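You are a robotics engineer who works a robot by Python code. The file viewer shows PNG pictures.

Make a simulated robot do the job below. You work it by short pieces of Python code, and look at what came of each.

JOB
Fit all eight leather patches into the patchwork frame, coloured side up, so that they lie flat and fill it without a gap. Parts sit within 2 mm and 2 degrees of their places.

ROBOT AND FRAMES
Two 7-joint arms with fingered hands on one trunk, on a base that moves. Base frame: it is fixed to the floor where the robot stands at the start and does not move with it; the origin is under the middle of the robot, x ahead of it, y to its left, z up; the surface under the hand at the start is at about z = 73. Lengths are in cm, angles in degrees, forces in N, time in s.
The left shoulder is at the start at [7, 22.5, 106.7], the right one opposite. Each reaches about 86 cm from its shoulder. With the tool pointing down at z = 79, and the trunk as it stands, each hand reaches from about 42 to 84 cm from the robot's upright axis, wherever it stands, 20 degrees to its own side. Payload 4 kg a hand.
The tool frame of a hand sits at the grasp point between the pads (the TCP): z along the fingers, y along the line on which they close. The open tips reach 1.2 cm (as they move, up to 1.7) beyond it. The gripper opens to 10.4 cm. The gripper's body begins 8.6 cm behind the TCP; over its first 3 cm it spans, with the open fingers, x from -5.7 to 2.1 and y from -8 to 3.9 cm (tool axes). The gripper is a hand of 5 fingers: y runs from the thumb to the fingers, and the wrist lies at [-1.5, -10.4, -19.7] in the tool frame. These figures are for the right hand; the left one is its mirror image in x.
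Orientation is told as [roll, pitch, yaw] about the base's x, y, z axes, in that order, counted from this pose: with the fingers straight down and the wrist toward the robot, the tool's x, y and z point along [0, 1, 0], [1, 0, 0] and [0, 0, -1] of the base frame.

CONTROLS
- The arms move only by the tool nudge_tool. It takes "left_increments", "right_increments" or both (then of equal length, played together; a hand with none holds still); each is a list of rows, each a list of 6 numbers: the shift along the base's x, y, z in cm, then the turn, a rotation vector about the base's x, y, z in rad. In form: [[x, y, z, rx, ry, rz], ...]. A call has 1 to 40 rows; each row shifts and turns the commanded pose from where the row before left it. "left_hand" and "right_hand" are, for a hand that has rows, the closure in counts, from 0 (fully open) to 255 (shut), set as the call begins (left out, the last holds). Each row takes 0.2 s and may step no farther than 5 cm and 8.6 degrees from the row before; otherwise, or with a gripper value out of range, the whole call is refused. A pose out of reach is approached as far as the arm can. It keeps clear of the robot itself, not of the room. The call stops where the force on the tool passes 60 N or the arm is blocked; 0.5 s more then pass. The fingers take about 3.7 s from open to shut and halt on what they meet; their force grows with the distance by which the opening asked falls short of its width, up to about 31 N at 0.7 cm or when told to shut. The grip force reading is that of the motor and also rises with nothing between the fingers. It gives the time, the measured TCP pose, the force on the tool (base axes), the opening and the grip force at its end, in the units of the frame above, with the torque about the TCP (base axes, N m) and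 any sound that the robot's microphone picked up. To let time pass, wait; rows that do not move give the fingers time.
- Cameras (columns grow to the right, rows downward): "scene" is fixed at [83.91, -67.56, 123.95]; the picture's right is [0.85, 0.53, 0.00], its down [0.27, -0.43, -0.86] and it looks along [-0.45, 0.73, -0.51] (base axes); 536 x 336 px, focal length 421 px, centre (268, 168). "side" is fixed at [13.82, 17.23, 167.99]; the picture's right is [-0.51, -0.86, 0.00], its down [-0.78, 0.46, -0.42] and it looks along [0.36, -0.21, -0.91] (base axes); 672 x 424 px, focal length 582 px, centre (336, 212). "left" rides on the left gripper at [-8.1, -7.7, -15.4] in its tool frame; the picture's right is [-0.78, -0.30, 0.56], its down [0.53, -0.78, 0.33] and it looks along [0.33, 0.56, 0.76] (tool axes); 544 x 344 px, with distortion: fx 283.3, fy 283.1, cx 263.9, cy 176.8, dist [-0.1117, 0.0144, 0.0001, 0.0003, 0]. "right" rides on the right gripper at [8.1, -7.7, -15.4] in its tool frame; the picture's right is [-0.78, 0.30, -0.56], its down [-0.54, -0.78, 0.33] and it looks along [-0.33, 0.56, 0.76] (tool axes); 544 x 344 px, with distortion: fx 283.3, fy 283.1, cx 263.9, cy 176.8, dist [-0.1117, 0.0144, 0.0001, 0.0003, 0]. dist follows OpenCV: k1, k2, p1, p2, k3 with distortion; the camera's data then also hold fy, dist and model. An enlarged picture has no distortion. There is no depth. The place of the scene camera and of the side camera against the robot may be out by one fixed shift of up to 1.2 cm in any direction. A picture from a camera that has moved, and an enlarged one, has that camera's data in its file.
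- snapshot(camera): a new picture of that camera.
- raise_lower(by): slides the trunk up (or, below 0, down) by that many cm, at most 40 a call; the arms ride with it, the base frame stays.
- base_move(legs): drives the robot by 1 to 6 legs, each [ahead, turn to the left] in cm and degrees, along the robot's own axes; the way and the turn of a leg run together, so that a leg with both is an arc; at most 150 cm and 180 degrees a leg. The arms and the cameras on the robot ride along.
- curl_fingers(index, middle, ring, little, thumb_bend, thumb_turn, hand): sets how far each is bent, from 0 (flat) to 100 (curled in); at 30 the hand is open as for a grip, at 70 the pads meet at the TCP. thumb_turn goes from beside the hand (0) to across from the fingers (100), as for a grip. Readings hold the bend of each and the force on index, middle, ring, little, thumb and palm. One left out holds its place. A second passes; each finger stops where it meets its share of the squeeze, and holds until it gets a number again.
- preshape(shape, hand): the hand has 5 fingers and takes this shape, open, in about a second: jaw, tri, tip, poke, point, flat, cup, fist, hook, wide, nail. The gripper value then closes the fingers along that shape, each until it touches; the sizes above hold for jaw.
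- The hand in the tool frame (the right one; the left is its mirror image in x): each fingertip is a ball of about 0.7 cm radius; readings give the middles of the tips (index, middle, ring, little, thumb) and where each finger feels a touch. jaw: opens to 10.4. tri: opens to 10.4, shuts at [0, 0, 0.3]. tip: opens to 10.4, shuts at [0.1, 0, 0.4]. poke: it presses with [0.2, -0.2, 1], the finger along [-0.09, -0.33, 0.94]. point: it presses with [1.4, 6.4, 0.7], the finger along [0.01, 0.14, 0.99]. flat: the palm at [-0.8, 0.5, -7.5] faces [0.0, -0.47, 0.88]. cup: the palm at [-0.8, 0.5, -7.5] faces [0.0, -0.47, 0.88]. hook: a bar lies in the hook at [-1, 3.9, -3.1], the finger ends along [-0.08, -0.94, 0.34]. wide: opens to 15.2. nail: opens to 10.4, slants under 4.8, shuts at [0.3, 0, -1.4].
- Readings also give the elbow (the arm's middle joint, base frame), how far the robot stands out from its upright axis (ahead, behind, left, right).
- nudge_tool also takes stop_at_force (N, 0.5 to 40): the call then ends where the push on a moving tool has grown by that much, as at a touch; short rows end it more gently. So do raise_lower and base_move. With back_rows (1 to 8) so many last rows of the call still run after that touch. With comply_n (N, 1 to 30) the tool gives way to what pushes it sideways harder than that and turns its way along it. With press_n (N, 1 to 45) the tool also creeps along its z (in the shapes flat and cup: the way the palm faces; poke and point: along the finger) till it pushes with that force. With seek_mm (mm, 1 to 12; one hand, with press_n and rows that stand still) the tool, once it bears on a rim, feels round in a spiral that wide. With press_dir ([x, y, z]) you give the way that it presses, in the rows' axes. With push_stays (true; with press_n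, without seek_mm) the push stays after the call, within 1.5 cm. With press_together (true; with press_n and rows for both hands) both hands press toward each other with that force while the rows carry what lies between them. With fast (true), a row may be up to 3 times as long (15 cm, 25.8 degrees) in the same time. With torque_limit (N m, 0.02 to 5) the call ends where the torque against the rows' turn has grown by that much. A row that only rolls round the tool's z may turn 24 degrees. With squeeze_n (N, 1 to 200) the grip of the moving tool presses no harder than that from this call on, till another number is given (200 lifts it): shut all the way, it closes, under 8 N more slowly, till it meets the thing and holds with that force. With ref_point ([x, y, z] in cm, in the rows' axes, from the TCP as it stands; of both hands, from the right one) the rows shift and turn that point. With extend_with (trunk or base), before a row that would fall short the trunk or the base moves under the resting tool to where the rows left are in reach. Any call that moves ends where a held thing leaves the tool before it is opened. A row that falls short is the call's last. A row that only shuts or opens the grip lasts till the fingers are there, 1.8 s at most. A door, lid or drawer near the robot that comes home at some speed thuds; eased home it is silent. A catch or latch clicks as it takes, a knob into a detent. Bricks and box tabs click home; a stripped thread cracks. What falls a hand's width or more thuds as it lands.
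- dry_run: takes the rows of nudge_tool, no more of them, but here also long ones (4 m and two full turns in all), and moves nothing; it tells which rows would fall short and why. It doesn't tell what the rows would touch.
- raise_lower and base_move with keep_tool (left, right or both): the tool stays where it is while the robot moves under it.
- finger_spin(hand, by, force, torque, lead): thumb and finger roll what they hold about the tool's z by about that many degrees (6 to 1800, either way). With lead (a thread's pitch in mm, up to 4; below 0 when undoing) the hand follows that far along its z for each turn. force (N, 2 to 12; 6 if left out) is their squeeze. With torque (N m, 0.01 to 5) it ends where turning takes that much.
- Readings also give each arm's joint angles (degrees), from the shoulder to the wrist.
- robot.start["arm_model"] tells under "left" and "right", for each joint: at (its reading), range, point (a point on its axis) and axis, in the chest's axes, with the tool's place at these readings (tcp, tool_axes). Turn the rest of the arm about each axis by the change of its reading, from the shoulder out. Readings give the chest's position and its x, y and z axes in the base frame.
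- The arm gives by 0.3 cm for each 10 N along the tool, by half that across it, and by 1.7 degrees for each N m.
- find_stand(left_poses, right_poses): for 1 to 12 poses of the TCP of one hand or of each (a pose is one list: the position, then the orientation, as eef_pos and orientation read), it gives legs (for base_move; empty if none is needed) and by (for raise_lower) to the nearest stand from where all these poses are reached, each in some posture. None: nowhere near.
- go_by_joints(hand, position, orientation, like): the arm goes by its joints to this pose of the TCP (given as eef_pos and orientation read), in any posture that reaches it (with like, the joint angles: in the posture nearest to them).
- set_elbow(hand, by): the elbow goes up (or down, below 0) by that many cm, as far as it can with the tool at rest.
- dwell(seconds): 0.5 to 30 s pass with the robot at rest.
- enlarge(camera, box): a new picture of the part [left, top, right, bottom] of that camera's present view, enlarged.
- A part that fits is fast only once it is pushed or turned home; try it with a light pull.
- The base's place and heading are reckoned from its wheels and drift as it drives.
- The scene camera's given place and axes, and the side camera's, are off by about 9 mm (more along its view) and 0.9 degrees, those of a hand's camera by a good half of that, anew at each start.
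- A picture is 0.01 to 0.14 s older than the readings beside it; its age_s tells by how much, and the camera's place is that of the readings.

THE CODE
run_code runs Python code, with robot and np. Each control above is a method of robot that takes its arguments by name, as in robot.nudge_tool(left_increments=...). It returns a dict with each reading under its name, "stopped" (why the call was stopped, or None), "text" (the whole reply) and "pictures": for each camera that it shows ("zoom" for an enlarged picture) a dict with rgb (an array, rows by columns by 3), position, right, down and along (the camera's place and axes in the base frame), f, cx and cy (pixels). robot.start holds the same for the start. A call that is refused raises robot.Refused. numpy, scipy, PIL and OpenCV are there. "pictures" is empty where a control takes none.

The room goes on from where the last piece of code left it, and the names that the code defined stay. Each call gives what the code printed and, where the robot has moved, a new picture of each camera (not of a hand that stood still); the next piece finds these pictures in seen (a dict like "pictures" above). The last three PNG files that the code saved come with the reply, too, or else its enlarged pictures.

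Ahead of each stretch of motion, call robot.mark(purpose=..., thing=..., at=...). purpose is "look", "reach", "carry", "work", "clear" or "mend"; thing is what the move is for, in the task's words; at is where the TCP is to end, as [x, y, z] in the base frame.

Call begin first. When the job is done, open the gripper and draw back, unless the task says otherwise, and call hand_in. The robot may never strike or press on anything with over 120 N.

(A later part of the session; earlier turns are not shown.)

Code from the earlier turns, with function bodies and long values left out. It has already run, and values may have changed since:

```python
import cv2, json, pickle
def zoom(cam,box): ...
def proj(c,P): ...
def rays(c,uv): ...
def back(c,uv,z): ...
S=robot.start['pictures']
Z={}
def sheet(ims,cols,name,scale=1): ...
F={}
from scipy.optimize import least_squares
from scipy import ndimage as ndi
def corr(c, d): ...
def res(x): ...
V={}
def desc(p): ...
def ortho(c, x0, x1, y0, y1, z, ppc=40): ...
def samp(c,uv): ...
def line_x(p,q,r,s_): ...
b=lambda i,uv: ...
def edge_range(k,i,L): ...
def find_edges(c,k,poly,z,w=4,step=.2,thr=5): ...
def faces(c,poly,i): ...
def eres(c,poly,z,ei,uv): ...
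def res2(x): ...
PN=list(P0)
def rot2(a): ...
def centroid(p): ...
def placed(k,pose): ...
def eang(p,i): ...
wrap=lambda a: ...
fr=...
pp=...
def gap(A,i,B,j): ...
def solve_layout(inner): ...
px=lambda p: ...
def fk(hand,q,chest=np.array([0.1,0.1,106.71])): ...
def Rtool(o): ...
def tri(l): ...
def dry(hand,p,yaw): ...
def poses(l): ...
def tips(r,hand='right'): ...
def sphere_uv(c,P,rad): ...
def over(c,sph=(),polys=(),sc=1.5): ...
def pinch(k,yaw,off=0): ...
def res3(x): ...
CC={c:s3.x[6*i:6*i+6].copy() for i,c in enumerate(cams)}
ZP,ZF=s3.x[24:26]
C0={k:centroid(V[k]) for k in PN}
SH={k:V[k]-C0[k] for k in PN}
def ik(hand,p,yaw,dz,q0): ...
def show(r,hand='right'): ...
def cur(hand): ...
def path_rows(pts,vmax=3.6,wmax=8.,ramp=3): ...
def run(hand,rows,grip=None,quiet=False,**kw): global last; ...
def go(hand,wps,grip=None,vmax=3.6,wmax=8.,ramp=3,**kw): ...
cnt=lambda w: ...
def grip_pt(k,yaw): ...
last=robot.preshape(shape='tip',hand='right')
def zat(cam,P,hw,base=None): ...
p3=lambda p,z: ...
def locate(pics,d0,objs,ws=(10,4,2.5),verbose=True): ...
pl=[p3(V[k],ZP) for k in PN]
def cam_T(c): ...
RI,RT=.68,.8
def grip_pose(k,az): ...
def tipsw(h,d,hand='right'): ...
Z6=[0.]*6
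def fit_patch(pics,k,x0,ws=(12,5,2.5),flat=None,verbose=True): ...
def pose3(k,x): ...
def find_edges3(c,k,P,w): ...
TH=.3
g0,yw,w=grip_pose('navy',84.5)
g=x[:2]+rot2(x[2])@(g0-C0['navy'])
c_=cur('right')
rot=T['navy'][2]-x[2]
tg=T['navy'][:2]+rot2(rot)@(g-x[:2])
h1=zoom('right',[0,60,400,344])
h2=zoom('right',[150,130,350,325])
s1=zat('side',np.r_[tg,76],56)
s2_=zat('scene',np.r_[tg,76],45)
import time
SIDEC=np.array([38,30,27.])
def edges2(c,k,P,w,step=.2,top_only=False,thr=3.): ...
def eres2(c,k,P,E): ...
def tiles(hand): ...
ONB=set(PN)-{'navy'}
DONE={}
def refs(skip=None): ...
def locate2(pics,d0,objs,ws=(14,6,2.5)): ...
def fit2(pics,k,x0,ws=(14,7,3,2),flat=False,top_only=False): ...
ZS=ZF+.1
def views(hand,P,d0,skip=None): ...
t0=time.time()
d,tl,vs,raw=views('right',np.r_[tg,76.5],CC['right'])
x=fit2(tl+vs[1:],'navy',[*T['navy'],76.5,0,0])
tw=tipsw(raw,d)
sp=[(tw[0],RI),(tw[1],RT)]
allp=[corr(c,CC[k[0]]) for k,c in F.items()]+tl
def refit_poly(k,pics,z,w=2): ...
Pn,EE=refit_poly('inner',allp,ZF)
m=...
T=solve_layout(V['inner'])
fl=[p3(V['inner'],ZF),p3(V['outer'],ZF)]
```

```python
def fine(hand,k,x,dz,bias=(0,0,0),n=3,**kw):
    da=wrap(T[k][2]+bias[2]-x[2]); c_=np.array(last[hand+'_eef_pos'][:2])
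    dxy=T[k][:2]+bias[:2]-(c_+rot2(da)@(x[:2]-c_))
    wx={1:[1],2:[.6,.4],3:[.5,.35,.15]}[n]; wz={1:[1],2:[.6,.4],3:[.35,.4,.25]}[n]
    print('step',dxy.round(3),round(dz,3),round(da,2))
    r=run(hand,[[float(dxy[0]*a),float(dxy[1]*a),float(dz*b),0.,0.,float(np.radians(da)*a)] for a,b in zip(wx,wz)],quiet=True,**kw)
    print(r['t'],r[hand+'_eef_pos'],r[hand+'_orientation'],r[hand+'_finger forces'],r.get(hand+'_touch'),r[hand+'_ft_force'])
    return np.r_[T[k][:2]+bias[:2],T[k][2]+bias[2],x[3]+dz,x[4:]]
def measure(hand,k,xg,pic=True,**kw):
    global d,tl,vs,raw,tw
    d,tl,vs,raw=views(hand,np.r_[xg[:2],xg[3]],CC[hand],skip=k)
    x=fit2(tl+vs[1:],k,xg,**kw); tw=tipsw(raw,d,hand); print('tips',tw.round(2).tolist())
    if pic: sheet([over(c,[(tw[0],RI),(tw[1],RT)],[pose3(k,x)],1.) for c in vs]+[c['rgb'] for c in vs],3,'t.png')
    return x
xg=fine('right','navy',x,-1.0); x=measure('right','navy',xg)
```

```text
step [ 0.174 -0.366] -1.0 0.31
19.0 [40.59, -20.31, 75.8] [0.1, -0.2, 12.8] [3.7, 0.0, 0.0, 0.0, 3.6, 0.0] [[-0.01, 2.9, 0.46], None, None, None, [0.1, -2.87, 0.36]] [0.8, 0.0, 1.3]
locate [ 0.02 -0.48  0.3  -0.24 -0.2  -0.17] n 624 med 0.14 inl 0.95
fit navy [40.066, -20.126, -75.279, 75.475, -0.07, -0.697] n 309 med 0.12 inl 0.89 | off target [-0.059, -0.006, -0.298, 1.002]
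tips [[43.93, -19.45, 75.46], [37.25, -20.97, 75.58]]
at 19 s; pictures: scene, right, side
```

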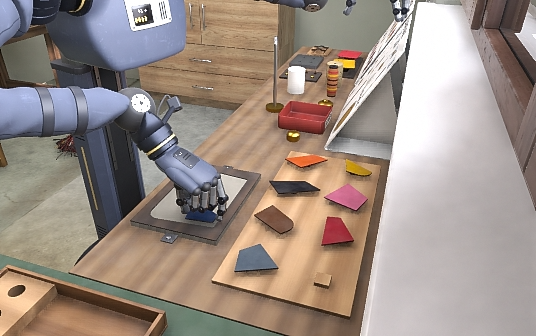

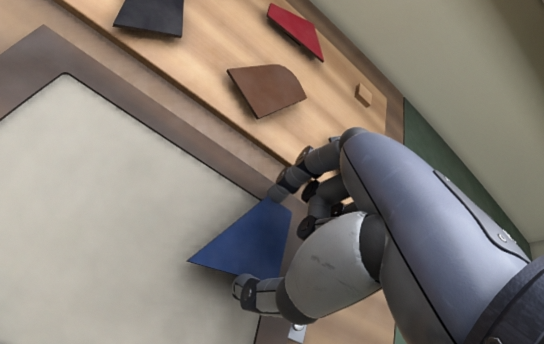

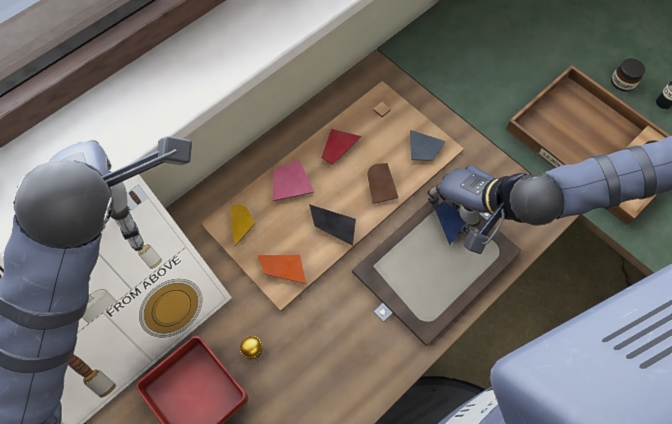

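```python
xg=fine('right','navy',x,-.17,n=1); x=measure('right','navy',xg)
sheet([c['rgb'] for c in vs[::2]],2,'u.png',1.5)
```

```text
step [0.06  0.009] -0.17 0.3
19.5 [40.68, -20.4, 75.51] [0.1, 0.0, 13.2] [3.5, 0.0, 0.0, 0.0, 3.5, 0.0] [[0.01, 2.86, 0.4], None, None, None, [0.07, -2.89, 0.41]] [-0.1, 0.2, -0.1]
locate [ 0.02 -0.42  0.22 -0.18 -0.11 -0.14] n 631 med 0.13 inl 0.94
fit navy [40.141, -20.094, -74.891, 75.334, 0.307, -0.633] n 307 med 0.19 inl 0.86 | off target [0.016, 0.027, 0.09, 0.861]
tips [[43.95, -19.55, 75.22], [37.28, -21.11, 75.35]]
at 20 s; pictures: scene, side, u.png
```

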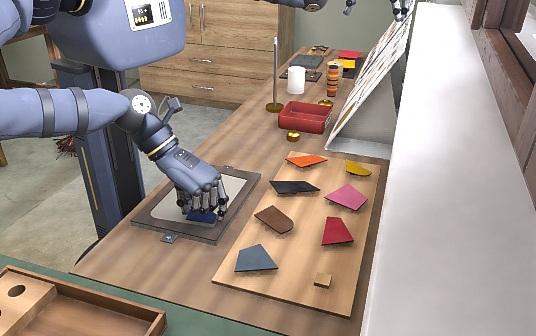

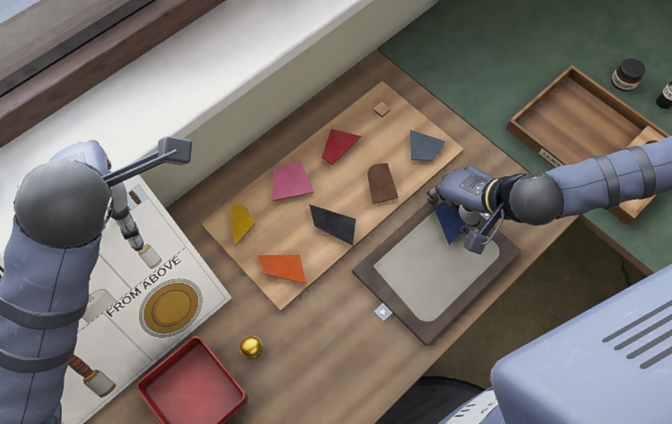

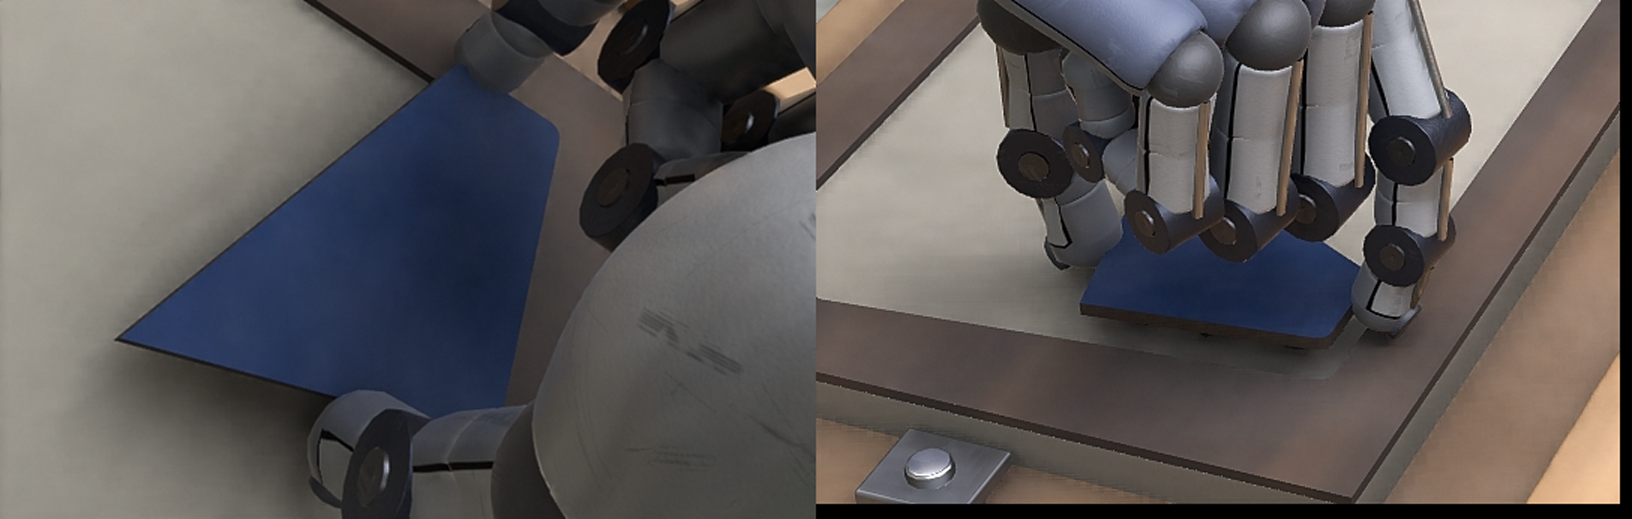

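```python
robot.mark(purpose='clear',thing='navy leather patch',at=last['right_eef_pos'])
r=run('right',[Z6],grip=cnt(6.9))
x=measure('right','navy',np.r_[T['navy'],ZS,0,0])
sheet([c['rgb'] for c in vs],2,'u.png',1.3)
```

```text
t 20.8 stop None {'eef_pos': [40.68, -20.39, 75.53], 'orientation': [0.1, -0.1, 13.2], 'ft_force': [0.1, -0.3, -0.1], 'mean force': [0.1, 0.2, -0.12], 'ft_torque': [0.02, 0.0, -0.01], 'opening': 7.12, 'grasp_force': 0.1, 'shape': 'tip', 'bend': [43.0, 93.0, 96.0, 97.0, 42.0, 100.0], 'finger forces': [0.0, 0.1, 0.0, 0.0, 0.0, 0.0], 'fingertips': [[-0.01, 4.11, 0.47], [-0.94, -0.43, -4.78], [-2.49, -0.65, -5.55], [-3.58, -0.9, -6.28], [-0.03, -4.18, 0.35]], 'joint angles': [51.8, 65.9, -87.8, 132.4, 20.3, -60.0, 70.6], 'elbow': [19.17, -51.74, 103.26]} chest [0.03, -0.14, 112.82]
["right joints allow a turn about the tool's z of: [100.0, -240.0]"]
locate [ 0.01 -0.43  0.21 -0.18 -0.11 -0.13] n 669 med 0.12 inl 0.91
fit navy [40.162, -20.078, -74.54, 74.431, 0.189, 0.09] n 343 med 0.18 inl 0.97 | off target [0.036, 0.043, 0.441, -0.043]
tips [[44.65, -19.41, 75.19], [36.58, -21.32, 75.31]]
at 21 s; pictures: scene, right, side, u.png
```

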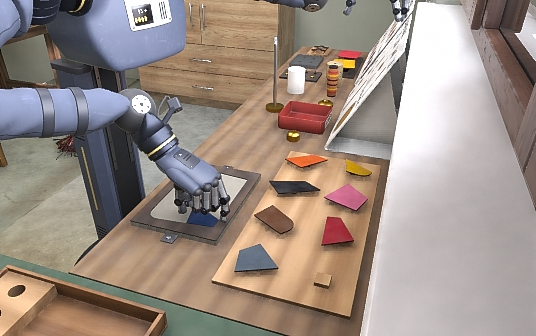

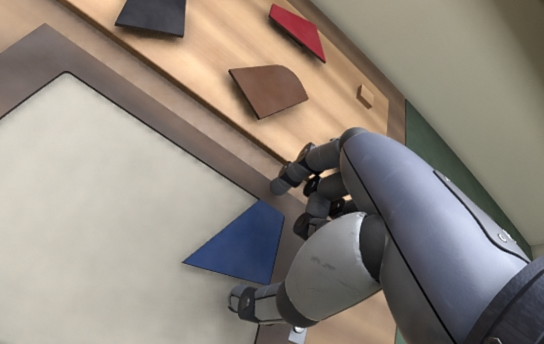

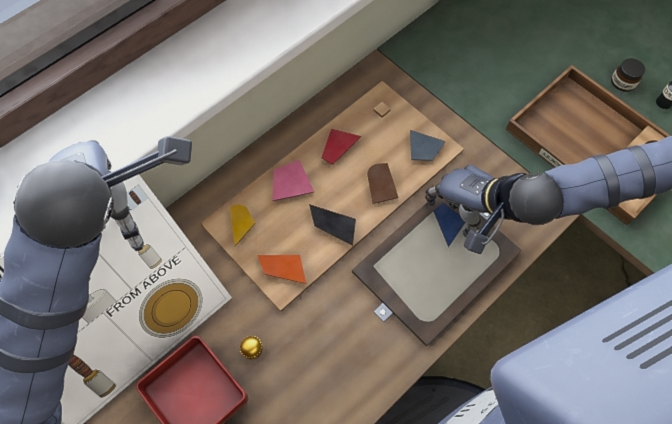

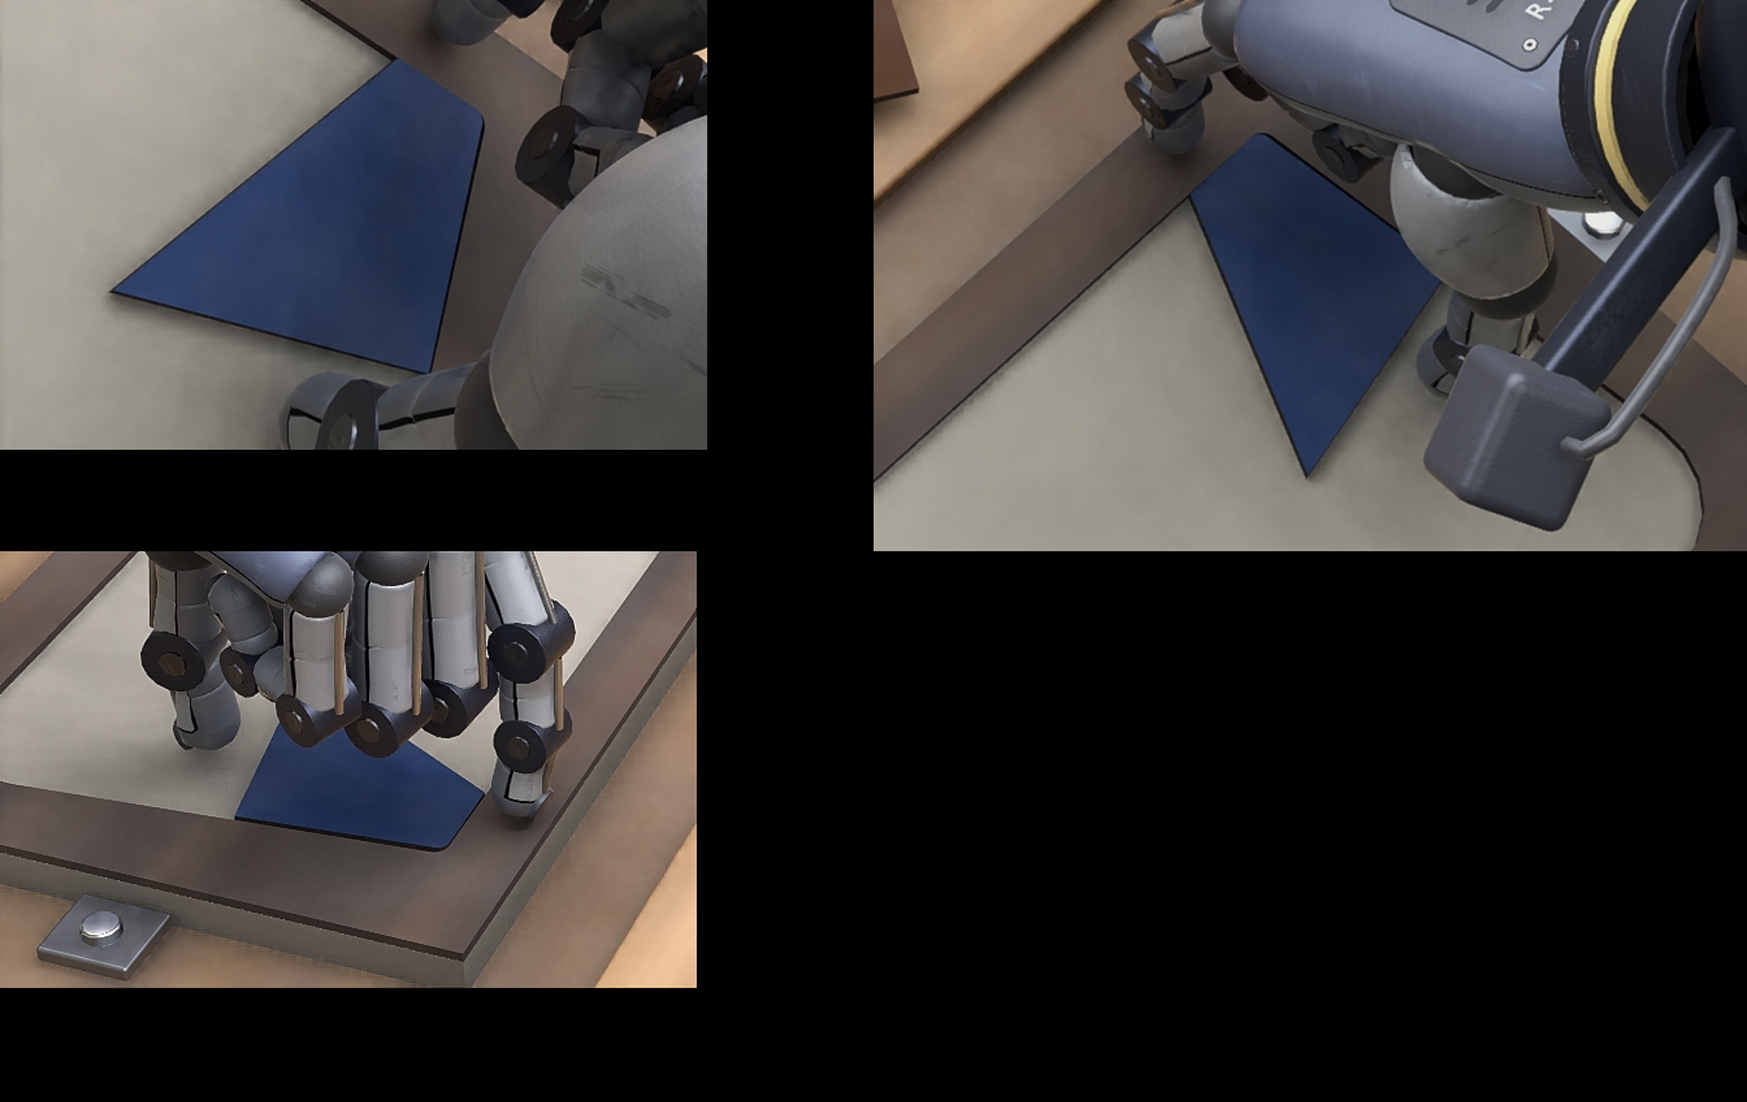

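```python
DONE['navy']=x.copy(); ZS=74.43
for fn in (edges2,eres2):
    print([c for c in fn.__code__.co_consts if isinstance(c,float)])
    fn.__code__=fn.__code__.replace(co_consts=tuple(.24 if isinstance(c,float) and c==.2 else c for c in fn.__code__.co_consts))
def polys(extra={}):
    Q={k:placed(k,T[k]) for k in PN}; Q.update({k:placed(k,v[:3]) for k,v in {**DONE,**extra}.items()}); return Q
def gaps(k,x):
    Q=polys({k:x}); o=[('frame%d'%j,(-gap(Q[k],i,V['inner'],j)).round(3).tolist()) for kk,i,j in fr if kk==k]
    o+=[((b if a==k else a)+('' if (b if a==k else a) in DONE else '?'),gap(Q[a],i,Q[b],j).round(3).tolist()) for a,i,b,j in pp if k in(a,b)]
    return o
def best(k):
    fre=[a for a in PN if a not in DONE]
    def f(v):
        Q=polys({a:v[3*n:3*n+3] for n,a in enumerate(fre)})
        g_=np.concatenate([-gap(Q[a],i,V['inner'],j) for a,i,j in fr]+[gap(Q[a],i,Q[b],j) for a,i,b,j in pp])
        return np.exp(-g_/.05)
    o=least_squares(f,np.concatenate([T[a] for a in fre]),x_scale=[1,1,15]*len(fre),max_nfev=300); n=fre.index(k)
    return o.x[3*n:3*n+3]-T[k]
print(gaps('navy',x)); print(best('brown'))
def plan(hand,k,az):
    g,yw,w=grip_pose(k,az); c_=cur(hand); tg=T[k][:2]+rot2(T[k][2])@(g-C0[k])
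    return g,yw,w,tg
def chk(hand,k,az,rot=None):
    g,yw,w,tg=plan(hand,k,az); c_=cur(hand); rot=T[k][2] if rot is None else rot
    P=np.array([c_,c_+[0,0,3,0],[*g,78.5,yw],[*g,75.1,yw],[*g,78.5,yw],[*tg,78.5,yw+rot],[*tg,75.4,yw+rot]]); D=np.diff(P,axis=0)
    print(k,round(yw),robot.dry_run(**{hand+'_increments':[[*map(float,a[:3]),0,0,float(np.radians(a[3]))] for a in D]})['text'].split('\n')[0])
chk('right','brown',160); chk('right','brown',163); chk('right','brown',70.5); chk('right','orange',-37); chk('right','pink',71.5); chk('left','red',-57); chk('left','yellow',8); chk('left','orange',-102); chk('left','yellow',79);chk('left','red',31); chk('right','red',31)
print(pinch('brown',163),pinch('red',-57),pinch('red',-55))
```

```text
[0.2, 3.01, 0.25, 1e-06, 0.1, 0.5, 2.5, 1.73, 0.95, 0.35]
[0.2]
[('frame0', [0.024, 0.009]), ('frame1', [0.121, 0.082]), ('orange?', [-0.004, 0.054]), ('brown?', [0.133, 0.103]), ('pink?', [0.096, 0.089])]
[0.02430438 0.00798069 0.04251995]
brown 160 every row is in reach
brown 162 every row is in reach
brown 71 every row is in reach
orange -37 every row is in reach
pink 72 every row is in reach
red -57 every row is in reach
yellow 9 every row is in reach
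orange -102 left hand would fall short: row 5, 6 (row 5: the arm would meet the robot's body; short by 1.2 cm and 5.0 degrees; the last pose is in reach with the trunk moved by -10.0 cm; with extend_with the robot looks for a place from which the rows are in reach)
yellow 79 every row is in reach
red 31 left hand would fall short: row 3 (row 3: the arm would meet the robot's body; short by 2.2 cm and 0.0 degrees; another posture of the arm reaches the last pose; with extend_with the robot looks for a place from which the rows are in reach)
red 31 right hand would fall short: row 5, 6 (row 5: joint 6, 7 at its end (1 is at the shoulder); short by 0.8 cm and 3.0 degrees; another posture of the arm reaches the last pose; with extend_with the robot looks for a place from which the rows are in reach)
[(1, np.float64(3.73), np.float64(2.26), np.float64(2.54), np.float64(0.3)), (3, np.float64(3.98), np.float64(1.81), np.float64(2.29), np.float64(-10.6))] [(0, np.float64(3.1), np.float64(2.83), np.float64(3.14), np.float64(9.9)), (2, np.float64(4.14), np.float64(0.92), np.float64(1.62), np.float64(-10.5))] [(0, np.float64(3.08), np.float64(2.72), np.float64(3.25), np.float64(7.9)), (2, np.float64(4.17), np.float64(0.77), np.float64(1.76), np.float64(-12.5))]
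at 21 s; pictures: scene, side
```

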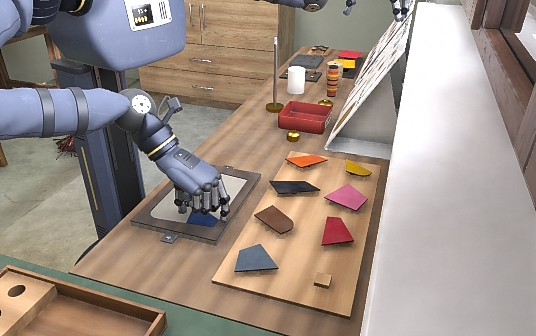

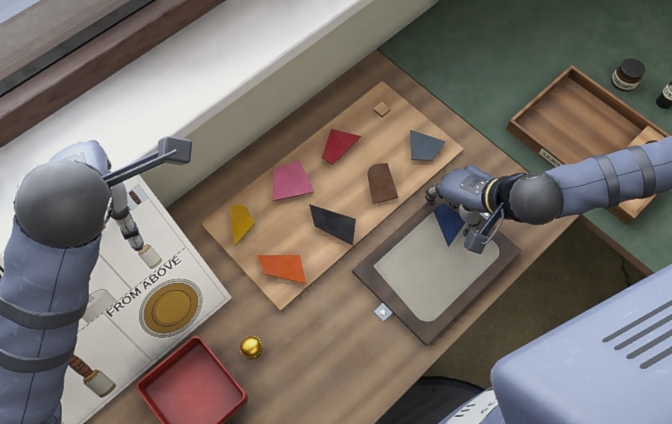

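```python
chk('right','brown',156.5)
def approach(hand,k,az,via=None,zt=79.5,extra=1.5):
    global g,yw,w,tg,d,tw,tl,raw
    g,yw,w,tg=plan(hand,k,az); c_=cur(hand)
    robot.mark(purpose='reach',thing=k+' leather patch',at=[float(g[0]),float(g[1]),75.3])
    wps=via if via is not None else [[c_[0],c_[1],zt,c_[3]]]
    r=go(hand,list(wps)+[[*g,zt,yw],[*g,76.9,yw]],grip=max(0,cnt(w+extra)))
    look(hand,k)
def look(hand,k):
    global d,tw,tl,raw
    t_=tiles(hand); raw=t_[0]; d=locate2(t_,CC[hand],refs()); tl=[corr(c,d) for c in t_]; tw=tipsw(raw,d,hand)
    v=tw[0]-tw[1]; print('tips',tw.round(2).tolist(),'off',(tw.mean(0)[:2]-g).round(2),round(wrap(np.degrees(np.arctan2(v[1],v[0]))-yw),2))
    hv=corr(zat(hand,np.r_[g,ZP+.5],120),d); sheet([over(hv,[(tw[0],RI),(tw[1],RT)],[p3(V[k],ZP)],1.2)],1,'t.png')
approach('right','brown',156.5)
```

```text
brown 157 right hand would fall short: row 5 (row 5: joint 4 at its end (1 is at the shoulder); short by 0.5 cm and 3.0 degrees; another posture of the arm reaches the last pose; with extend_with the robot looks for a place from which the rows are in reach)
t 25.6 stop None {'eef_pos': [52.82, -13.94, 76.81], 'orientation': [0.1, -0.3, 156.3], 'ft_force': [-0.1, 0.4, 0.8], 'ft_torque': [-0.02, 0.03, 0.0], 'opening': 9.43, 'grasp_force': 0.0, 'shape': 'tip', 'bend': [34.0, 93.0, 95.0, 96.0, 33.0, 98.0], 'finger forces': [0.0, 0.0, 0.0, 0.0, 0.1, 0.0], 'fingertips': [[-0.03, 5.32, 0.38], [-0.94, -0.43, -4.78], [-2.49, -0.65, -5.55], [-3.6, -0.88, -6.16], [-0.07, -5.41, 0.3]], 'joint angles': [75.1, 20.8, -92.8, 54.6, 114.5, -96.1, -123.7], 'elbow': [37.42, -32.37, 104.36]} chest [0.02, -0.14, 112.81]
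["right joints allow a turn about the tool's z of: [100.0, -60.0]"]
locate [-0.09 -0.48  0.09 -0.16 -0.17 -0.06] n 774 med 0.12 inl 0.98
tips [[47.95, -12.01, 76.63], [57.78, -16.3, 76.66]] off [-0.06 -0.19] -0.19
at 26 s; pictures: scene, right, side, t.png
```

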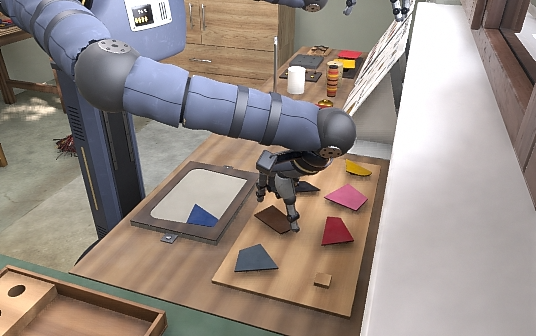

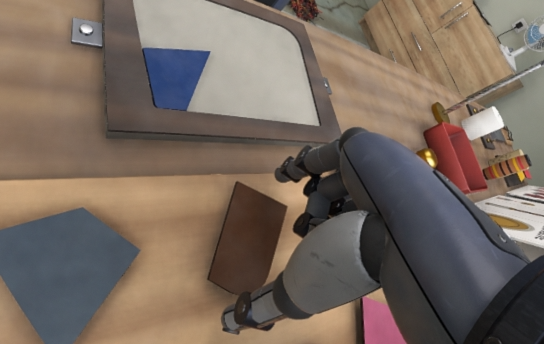

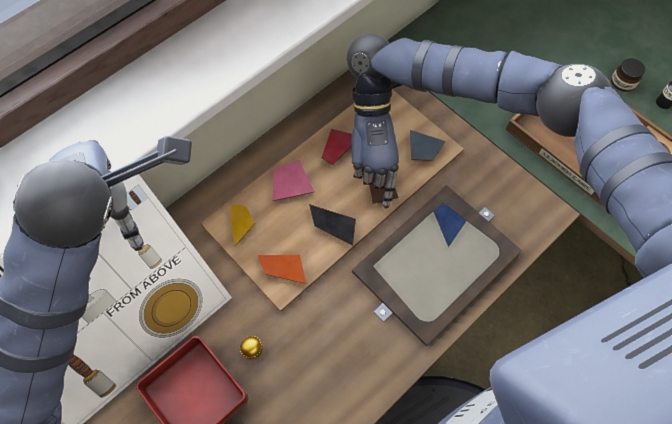

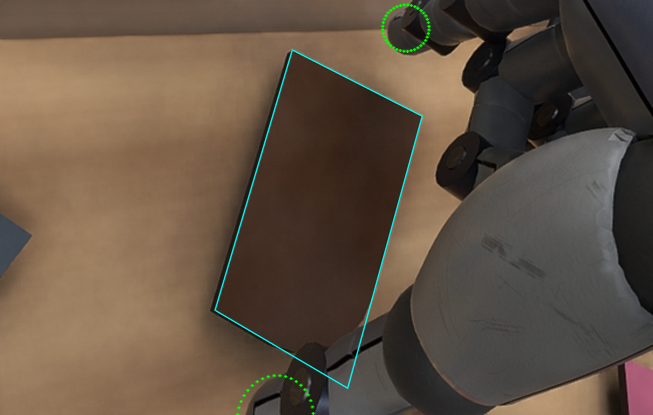

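```python
def descend(hand,k,zi=-.08,close=True):
    global r
    v=tw[0]-tw[1]; dd=np.r_[g-tw.mean(0)[:2],ZP+zi-tw[0,2],np.radians(wrap(yw-np.degrees(np.arctan2(v[1],v[0]))))]
    r=run(hand,[[float(dd[0]*a),float(dd[1]*a),float(dd[2]*b),0.,0.,float(dd[3]*a)] for a,b in zip([.5,.35,.15],[.35,.4,.25])],quiet=True)
    look(hand,k); e=tw.mean(0)[:2]-g
    if close and tw[:,2].mean()<ZP+.07 and tw[:,2].mean()>ZP-.25 and abs(e@rot2(yw)[:,1])<.15:
        r=run(hand,[Z6],grip=255,squeeze_n=4,quiet=True)
        print({k_:r.get(hand+'_'+k_) for k_ in ('eef_pos','opening','finger forces','touch')},r[hand+'_fingertips'][0],r[hand+'_fingertips'][4]); return True
    print('NOT CLOSED'); return False
g,yw,w,tg=plan('right','brown',158.5)
descend('right','brown')
```

```text
locate [-0.06 -0.42  0.21 -0.22 -0.2  -0.08] n 701 med 0.13 inl 0.97
tips [[48.01, -11.88, 74.9], [58.0, -15.79, 74.98]] off [0.07 0.14] 0.32
NOT CLOSED
at 27 s; pictures: scene, right, side, t.png
```

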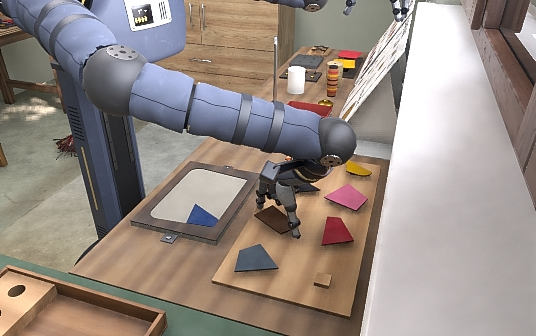

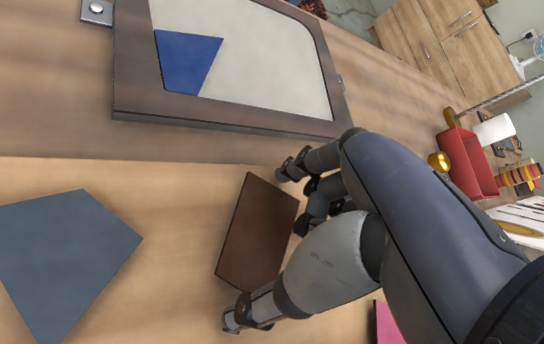

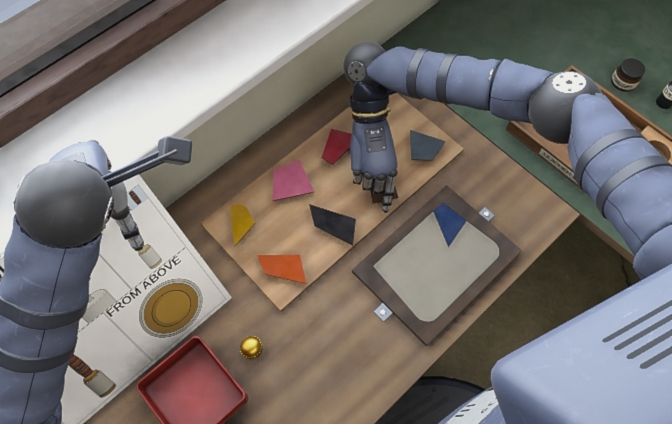

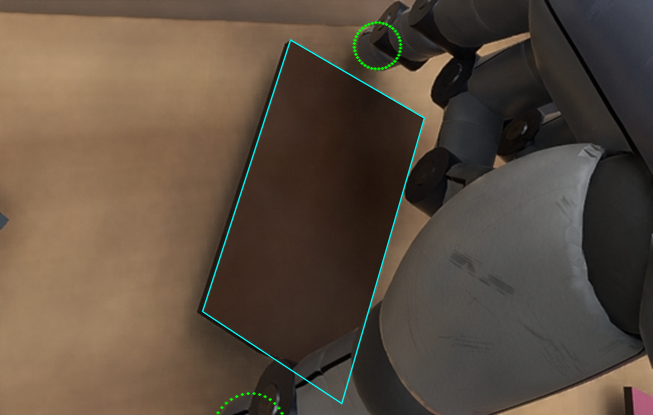

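```python
def close(hand,shift=(0,0,0)):
    global r
    r=run(hand,[[*map(float,shift),0.,0.,0.],Z6] if any(shift) else [Z6],grip=255,squeeze_n=4,quiet=True)
    print({k_:r.get(hand+'_'+k_) for k_ in ('eef_pos','opening','finger forces','touch')},r[hand+'_fingertips'][0],r[hand+'_fingertips'][4])
def held_ok(hand):
    t=last.get(hand+'_touch'); f=last[hand+'_fingertips']
    return bool(t and t[0] and t[4] and t[0][2]-f[0][2]<.17 and t[4][2]-f[4][2]<.19 and min(last[hand+'_finger forces'][0],last[hand+'_finger forces'][4])>2)
def carry(hand,k,rot=None,via=(),zt=79.3,zh=76.6):
    global x
    c_=cur(hand); rot=T[k][2] if rot is None else rot; ONB.discard(k)
    robot.mark(purpose='carry',thing=k+' leather patch',at=[float(tg[0]),float(tg[1]),75.6])
    r=go(hand,[c_+[0,0,4,0],*via,[*tg,zt,c_[3]+rot],[*tg,zh,c_[3]+rot]],vmax=3,ramp=4)
    x=measure(hand,k,np.r_[T[k],ZP+zh-c_[2],0,0],ws=(24,14,7,3,2))
close('right',(-.04,-.1,0))
if held_ok('right'): carry('right','brown',zt=78.3)
```

```text
{'eef_pos': [52.82, -13.72, 75.27], 'opening': 7.93, 'finger forces': [0.1, 0.0, 0.0, 0.0, 0.1, 0.0], 'touch': None} [-0.02, 4.51, 0.36] [-0.06, -4.71, 0.29]
at 27 s; pictures: scene, right, side
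```

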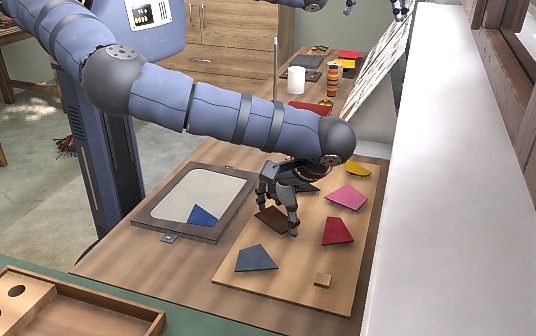

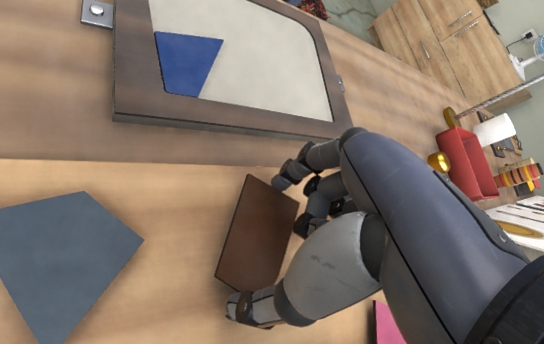

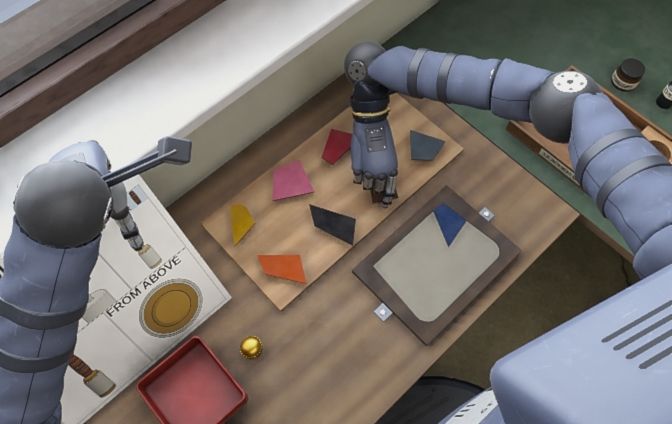

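```python
close('right')
if held_ok('right'): carry('right','brown',zt=78.3)
```

```text
{'eef_pos': [52.87, -13.71, 75.24], 'opening': 7.19, 'finger forces': [3.4, 0.0, 0.1, 0.0, 3.4, 0.1], 'touch': [[0.02, 3.71, 0.37], None, None, None, [0.06, -3.96, 0.3]]} [-0.03, 4.14, 0.42] [-0.02, -4.57, 0.3]
t 33.0 stop None {'eef_pos': [34.19, -22.38, 76.56], 'orientation': [0.1, 0.1, 18.3], 'ft_force': [0.4, -1.0, -0.4], 'ft_torque': [0.03, 0.0, 0.01], 'opening': 7.23, 'grasp_force': 4.1, 'shape': 'tip', 'bend': [43.0, 98.0, 100.0, 100.0, 40.0, 100.0], 'finger forces': [3.7, 0.1, 0.0, 0.0, 3.8, 0.0], 'fingertips': [[-0.03, 4.14, 0.42], [-0.86, -0.23, -5.49], [-2.53, -0.68, -6.18], [-3.59, -0.7, -6.73], [-0.08, -4.53, 0.31]], 'touch': [[-0.03, 3.66, 0.48], None, None, None, [-0.09, -3.9, 0.34]], 'joint angles': [51.4, 77.3, -94.4, 142.2, 13.9, -54.3, 70.2], 'elbow': [14.0, -54.08, 106.65]} chest [0.06, -0.04, 112.63]
["right joints allow a turn about the tool's z of: [10.0, -30.0]"]
locate [ 0.1  -0.43  0.43 -0.09 -0.23 -0.15] n 590 med 0.1 inl 0.95
fit brown [34.252, -22.272, -140.123, 76.385, -0.618, -0.357] n 369 med 0.12 inl 0.92 | off target [0.009, -0.166, -0.2, 1.955]
tips [[38.28, -21.09, 76.12], [30.06, -23.87, 76.26]]
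at 33 s; pictures: scene, right, side
```

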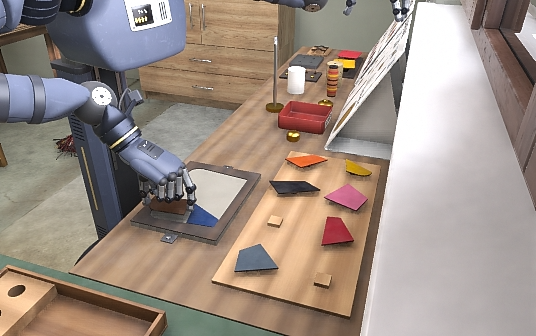

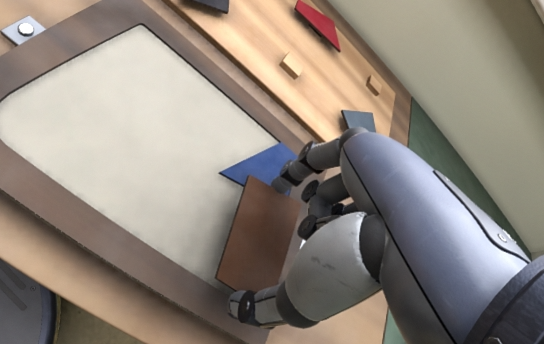

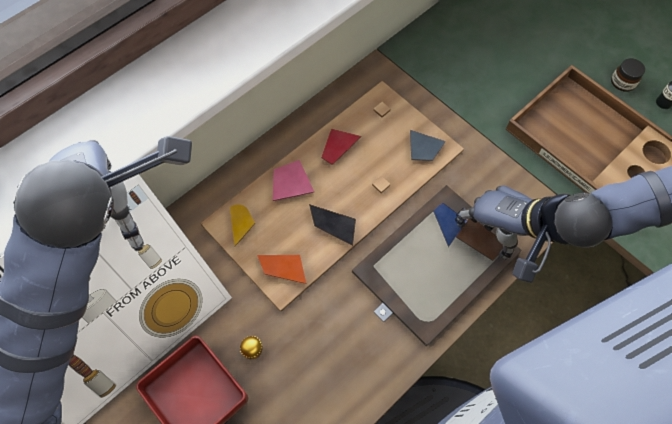

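```python
B=best('brown')
xg=fine('right','brown',x,-.88,bias=B); x=measure('right','brown',xg); print(gaps('brown',x))
```

```text
step [0.016 0.173] -0.88 0.24
33.9 [34.32, -22.17, 75.58] [0.1, 0.1, 18.4] [3.7, 0.0, 0.0, 0.0, 3.6, 0.0] [[-0.04, 3.69, 0.39], None, None, None, [-0.06, -3.92, 0.28]] [-0.2, -0.2, 0.3]
locate [ 0.09 -0.44  0.39 -0.27 -0.2  -0.13] n 541 med 0.09 inl 0.97
fit brown [34.275, -22.074, -140.535, 75.543, -0.165, 0.422] n 376 med 0.3 inl 0.73 | off target [0.032, 0.032, -0.613, 1.113]
tips [[38.33, -20.91, 75.15], [30.09, -23.62, 75.27]]
[('frame1', [0.05, 0.137]), ('frame2', [0.072, 0.131]), ('navy', [0.119, 0.037]), ('pink?', [0.021, 0.092])]
at 34 s; pictures: scene, right, side
```

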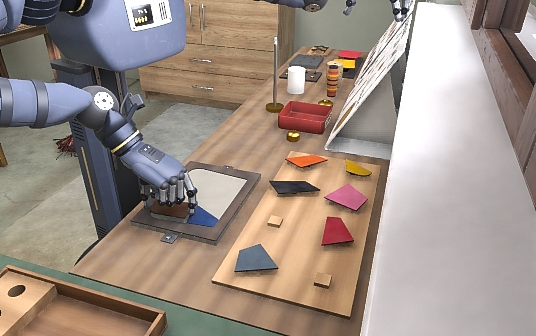

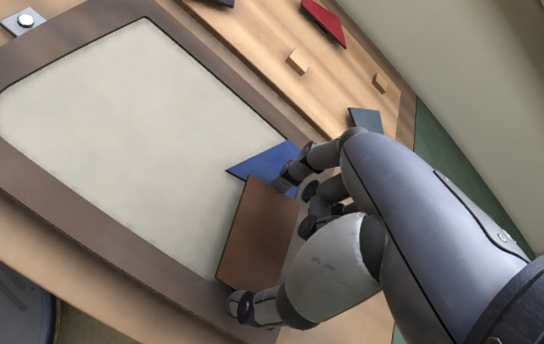

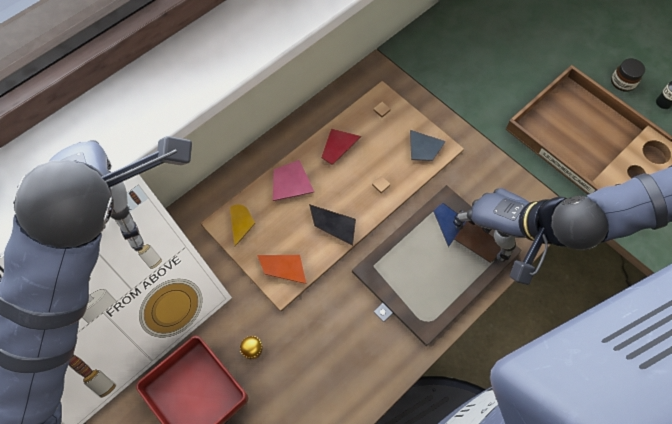

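```python
for z0 in (75.35,75.42,75.5):
    xx=fit2(tl+vs[1:],'brown',[34.3,-22.06,-140.3,z0,-.6,-.35],ws=(5,3,2))
xx=fit2(tl+vs[1:],'brown',[34.3,-22.06,-140.3,75.42,-.6,-.35],ws=(5,3,2))
fit2(tl,'brown',xx,ws=(3,2)); fit2(vs[1:],'brown',xx,ws=(3,2))
sheet([over(c,[],[pose3('brown',xx)],1.) for c in vs]+[c['rgb'] for c in vs],3,'u.png',.95)
```

```text
fit brown [34.275, -22.074, -140.535, 75.543, -0.165, 0.421] n 375 med 0.3 inl 0.73 | off target [0.032, 0.032, -0.612, 1.113]
fit brown [34.275, -22.074, -140.538, 75.543, -0.16, 0.428] n 375 med 0.3 inl 0.73 | off target [0.032, 0.032, -0.615, 1.113]
fit brown [34.275, -22.074, -140.538, 75.543, -0.161, 0.429] n 375 med 0.29 inl 0.73 | off target [0.032, 0.032, -0.616, 1.113]
fit brown [34.275, -22.074, -140.538, 75.543, -0.16, 0.428] n 375 med 0.3 inl 0.73 | off target [0.032, 0.032, -0.615, 1.113]
fit brown [34.301, -22.088, -140.508, 75.493, -0.438, 0.162] n 173 med 0.04 inl 0.99 | off target [0.058, 0.018, -0.586, 1.063]
fit brown [34.298, -22.092, -140.455, 75.564, -0.184, 0.141] n 208 med 0.13 inl 0.84 | off target [0.055, 0.014, -0.532, 1.134]
at 34 s; pictures: u.png
```

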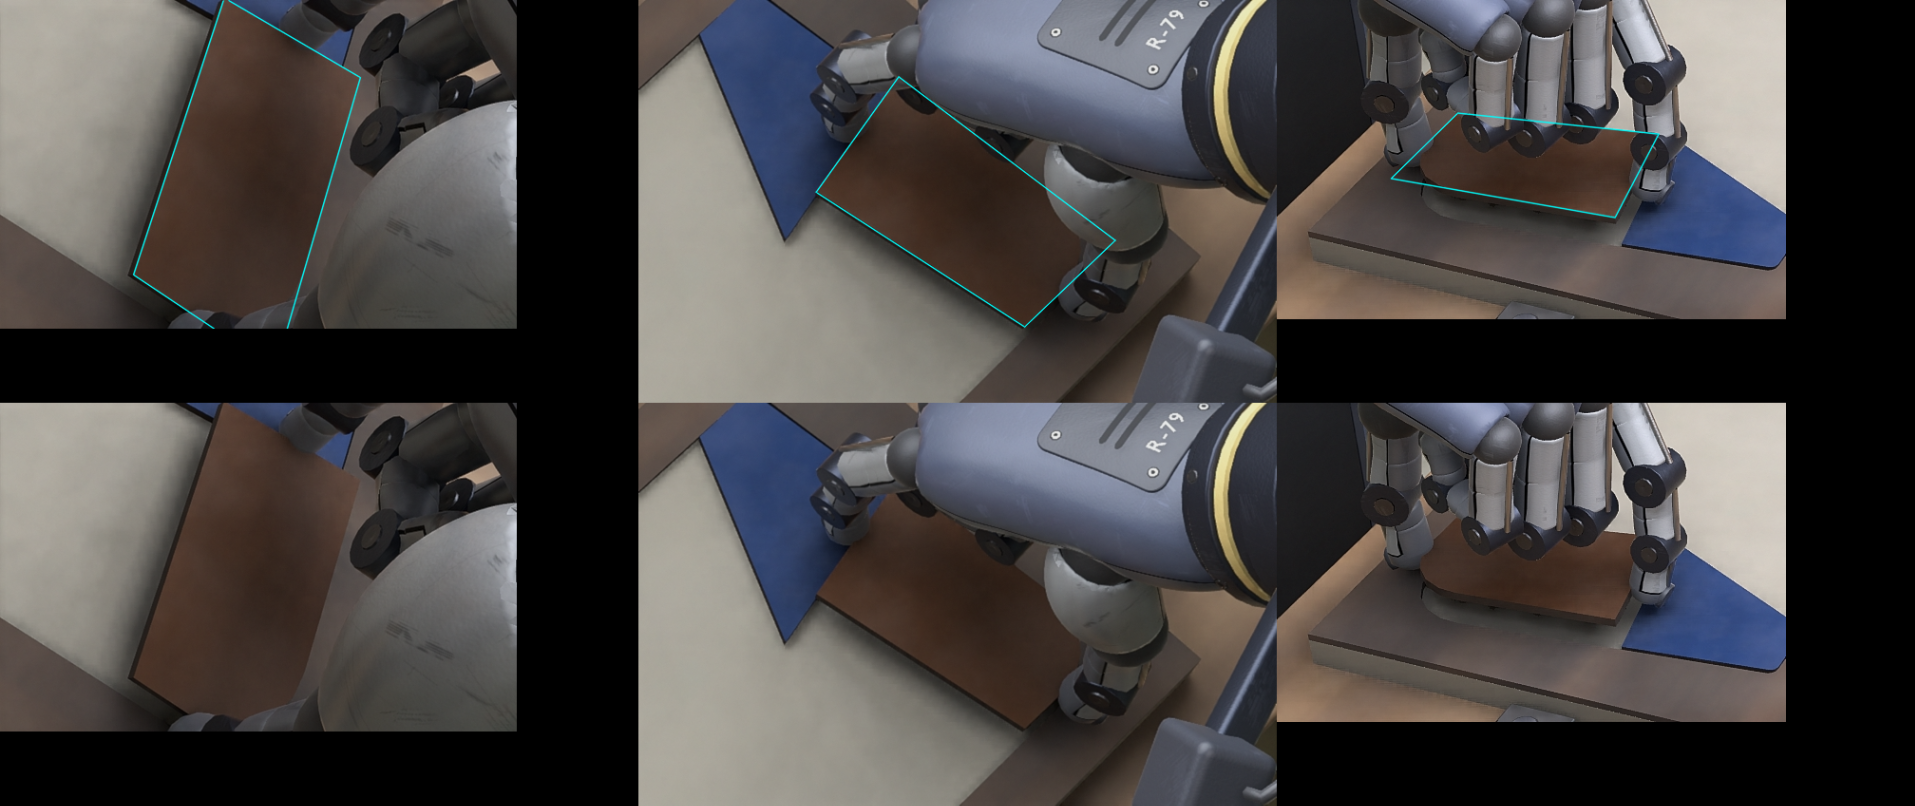

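```python
x=measure('right','brown',xx); fit2(tl,'brown',x,ws=(3,2)); fit2(vs[1:],'brown',x,ws=(3,2)); print(gaps('brown',x))
fit2(tl+vs[1:],'navy',DONE['navy'],ws=(3,2)); print(raw['position'],seen['right']['position'])
```

```text
locate [ 0.09 -0.44  0.39 -0.27 -0.2  -0.13] n 544 med 0.09 inl 0.97
fit brown [34.274, -22.074, -140.535, 75.544, -0.163, 0.4] n 368 med 0.27 inl 0.73 | off target [0.03, 0.032, -0.612, 1.114]
tips [[38.33, -20.91, 75.15], [30.09, -23.62, 75.27]]
fit brown [34.301, -22.088, -140.512, 75.494, -0.434, 0.176] n 173 med 0.04 inl 0.99 | off target [0.057, 0.018, -0.589, 1.064]
fit brown [34.297, -22.095, -140.455, 75.562, -0.255, 0.081] n 204 med 0.13 inl 0.85 | off target [0.054, 0.011, -0.532, 1.132]
[('frame1', [0.05, 0.137]), ('frame2', [0.071, 0.13]), ('navy', [0.12, 0.038]), ('pink?', [0.021, 0.092])]
fit navy [40.157, -20.082, -74.473, 74.425, 0.076, -0.008] n 278 med 0.15 inl 0.95 | off target [0.032, 0.038, 0.508, -0.005]
[ 24.36 -16.79  91.12] [ 24.36 -16.79  91.12]
at 34 s; pictures: none, as the robot has not moved
```

```python
def tool_T(r,hand): M=np.eye(4); M[:3,:3]=Rtool(r[hand+'_orientation']); M[:3,3]=r[hand+'_eef_pos']; return M
CT={h:np.linalg.inv(cam_T(corr(S[h],CC[h])))@tool_T(robot.start,h) for h in ('right','left')}
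def tipsw(h,d,hand='right'):
    M=cam_T(corr(h,d))@CT[hand]; return np.array(last[hand+'_fingertips'])[[0,4]]@M[:3,:3].T+M[:3,3]
print(tipsw(raw,d))
def measure(hand,k,xg,pic=True,**kw):
    global d,tl,vs,raw,tw
    d,tl,vs,raw=views(hand,np.r_[xg[:2],xg[3]],CC[hand],skip=k)
    x=fit2(tl+vs[1:],k,xg,**kw); kw['ws']=(3,2); xa=fit2(tl,k,x,**kw); xb=fit2(vs[1:],k,x,**kw)
    tw=tipsw(raw,d,hand); print('tips',tw.round(2).tolist())
    if pic: sheet([over(c,[(tw[0],RI),(tw[1],RT)],[pose3(k,x)],1.) for c in vs]+[c['rgb'] for c in vs],3,'t.png',.8)
    if np.abs(xa-xb)[:2].max()<.04: x=(xa+xb)/2
    return x
x=np.array([34.299,-22.091,-140.48,75.53,-.3,.1])
xg=fine('right','brown',x,-.04,bias=B,n=1); x=measure('right','brown',xg,pic=False); print(gaps('brown',x))
```

```text
[[ 38.32661812 -20.84825128  75.35099735]
 [ 30.0805019  -23.55799613  75.44346384]]
step [-0.03  -0.007] -0.04 0.6
34.5 [34.13, -22.13, 75.61] [0.2, 0.1, 19.3] [3.7, 0.0, 0.0, 0.1, 3.7, 0.0] [[0.1, 3.7, 0.43], None, None, None, [-0.05, -4.02, 0.27]] [0.1, -0.6, 0.1]
locate [ 0.06 -0.41  0.2  -0.17 -0.13 -0.11] n 553 med 0.1 inl 0.95
fit brown [34.14, -22.09, -139.61, 75.476, -0.535, 0.145] n 377 med 0.29 inl 0.88 | off target [-0.104, 0.016, 0.312, 1.046]
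fit brown [34.14, -22.098, -139.65, 75.472, -0.402, 0.189] n 173 med 0.04 inl 0.99 | off target [-0.104, 0.008, 0.272, 1.042]
fit brown [34.144, -22.064, -139.668, 75.476, -0.181, 0.165] n 202 med 0.11 inl 0.83 | off target [-0.099, 0.042, 0.255, 1.046]
tips [[38.15, -20.8, 75.33], [29.94, -23.63, 75.42]]
[('frame1', [0.144, 0.108]), ('frame2', [-0.021, -0.025]), ('navy', [0.204, 0.196]), ('pink?', [0.029, -0.01])]
at 35 s; pictures: scene, side, 956_zoom.png, 957_zoom.png, 958_zoom.png
```

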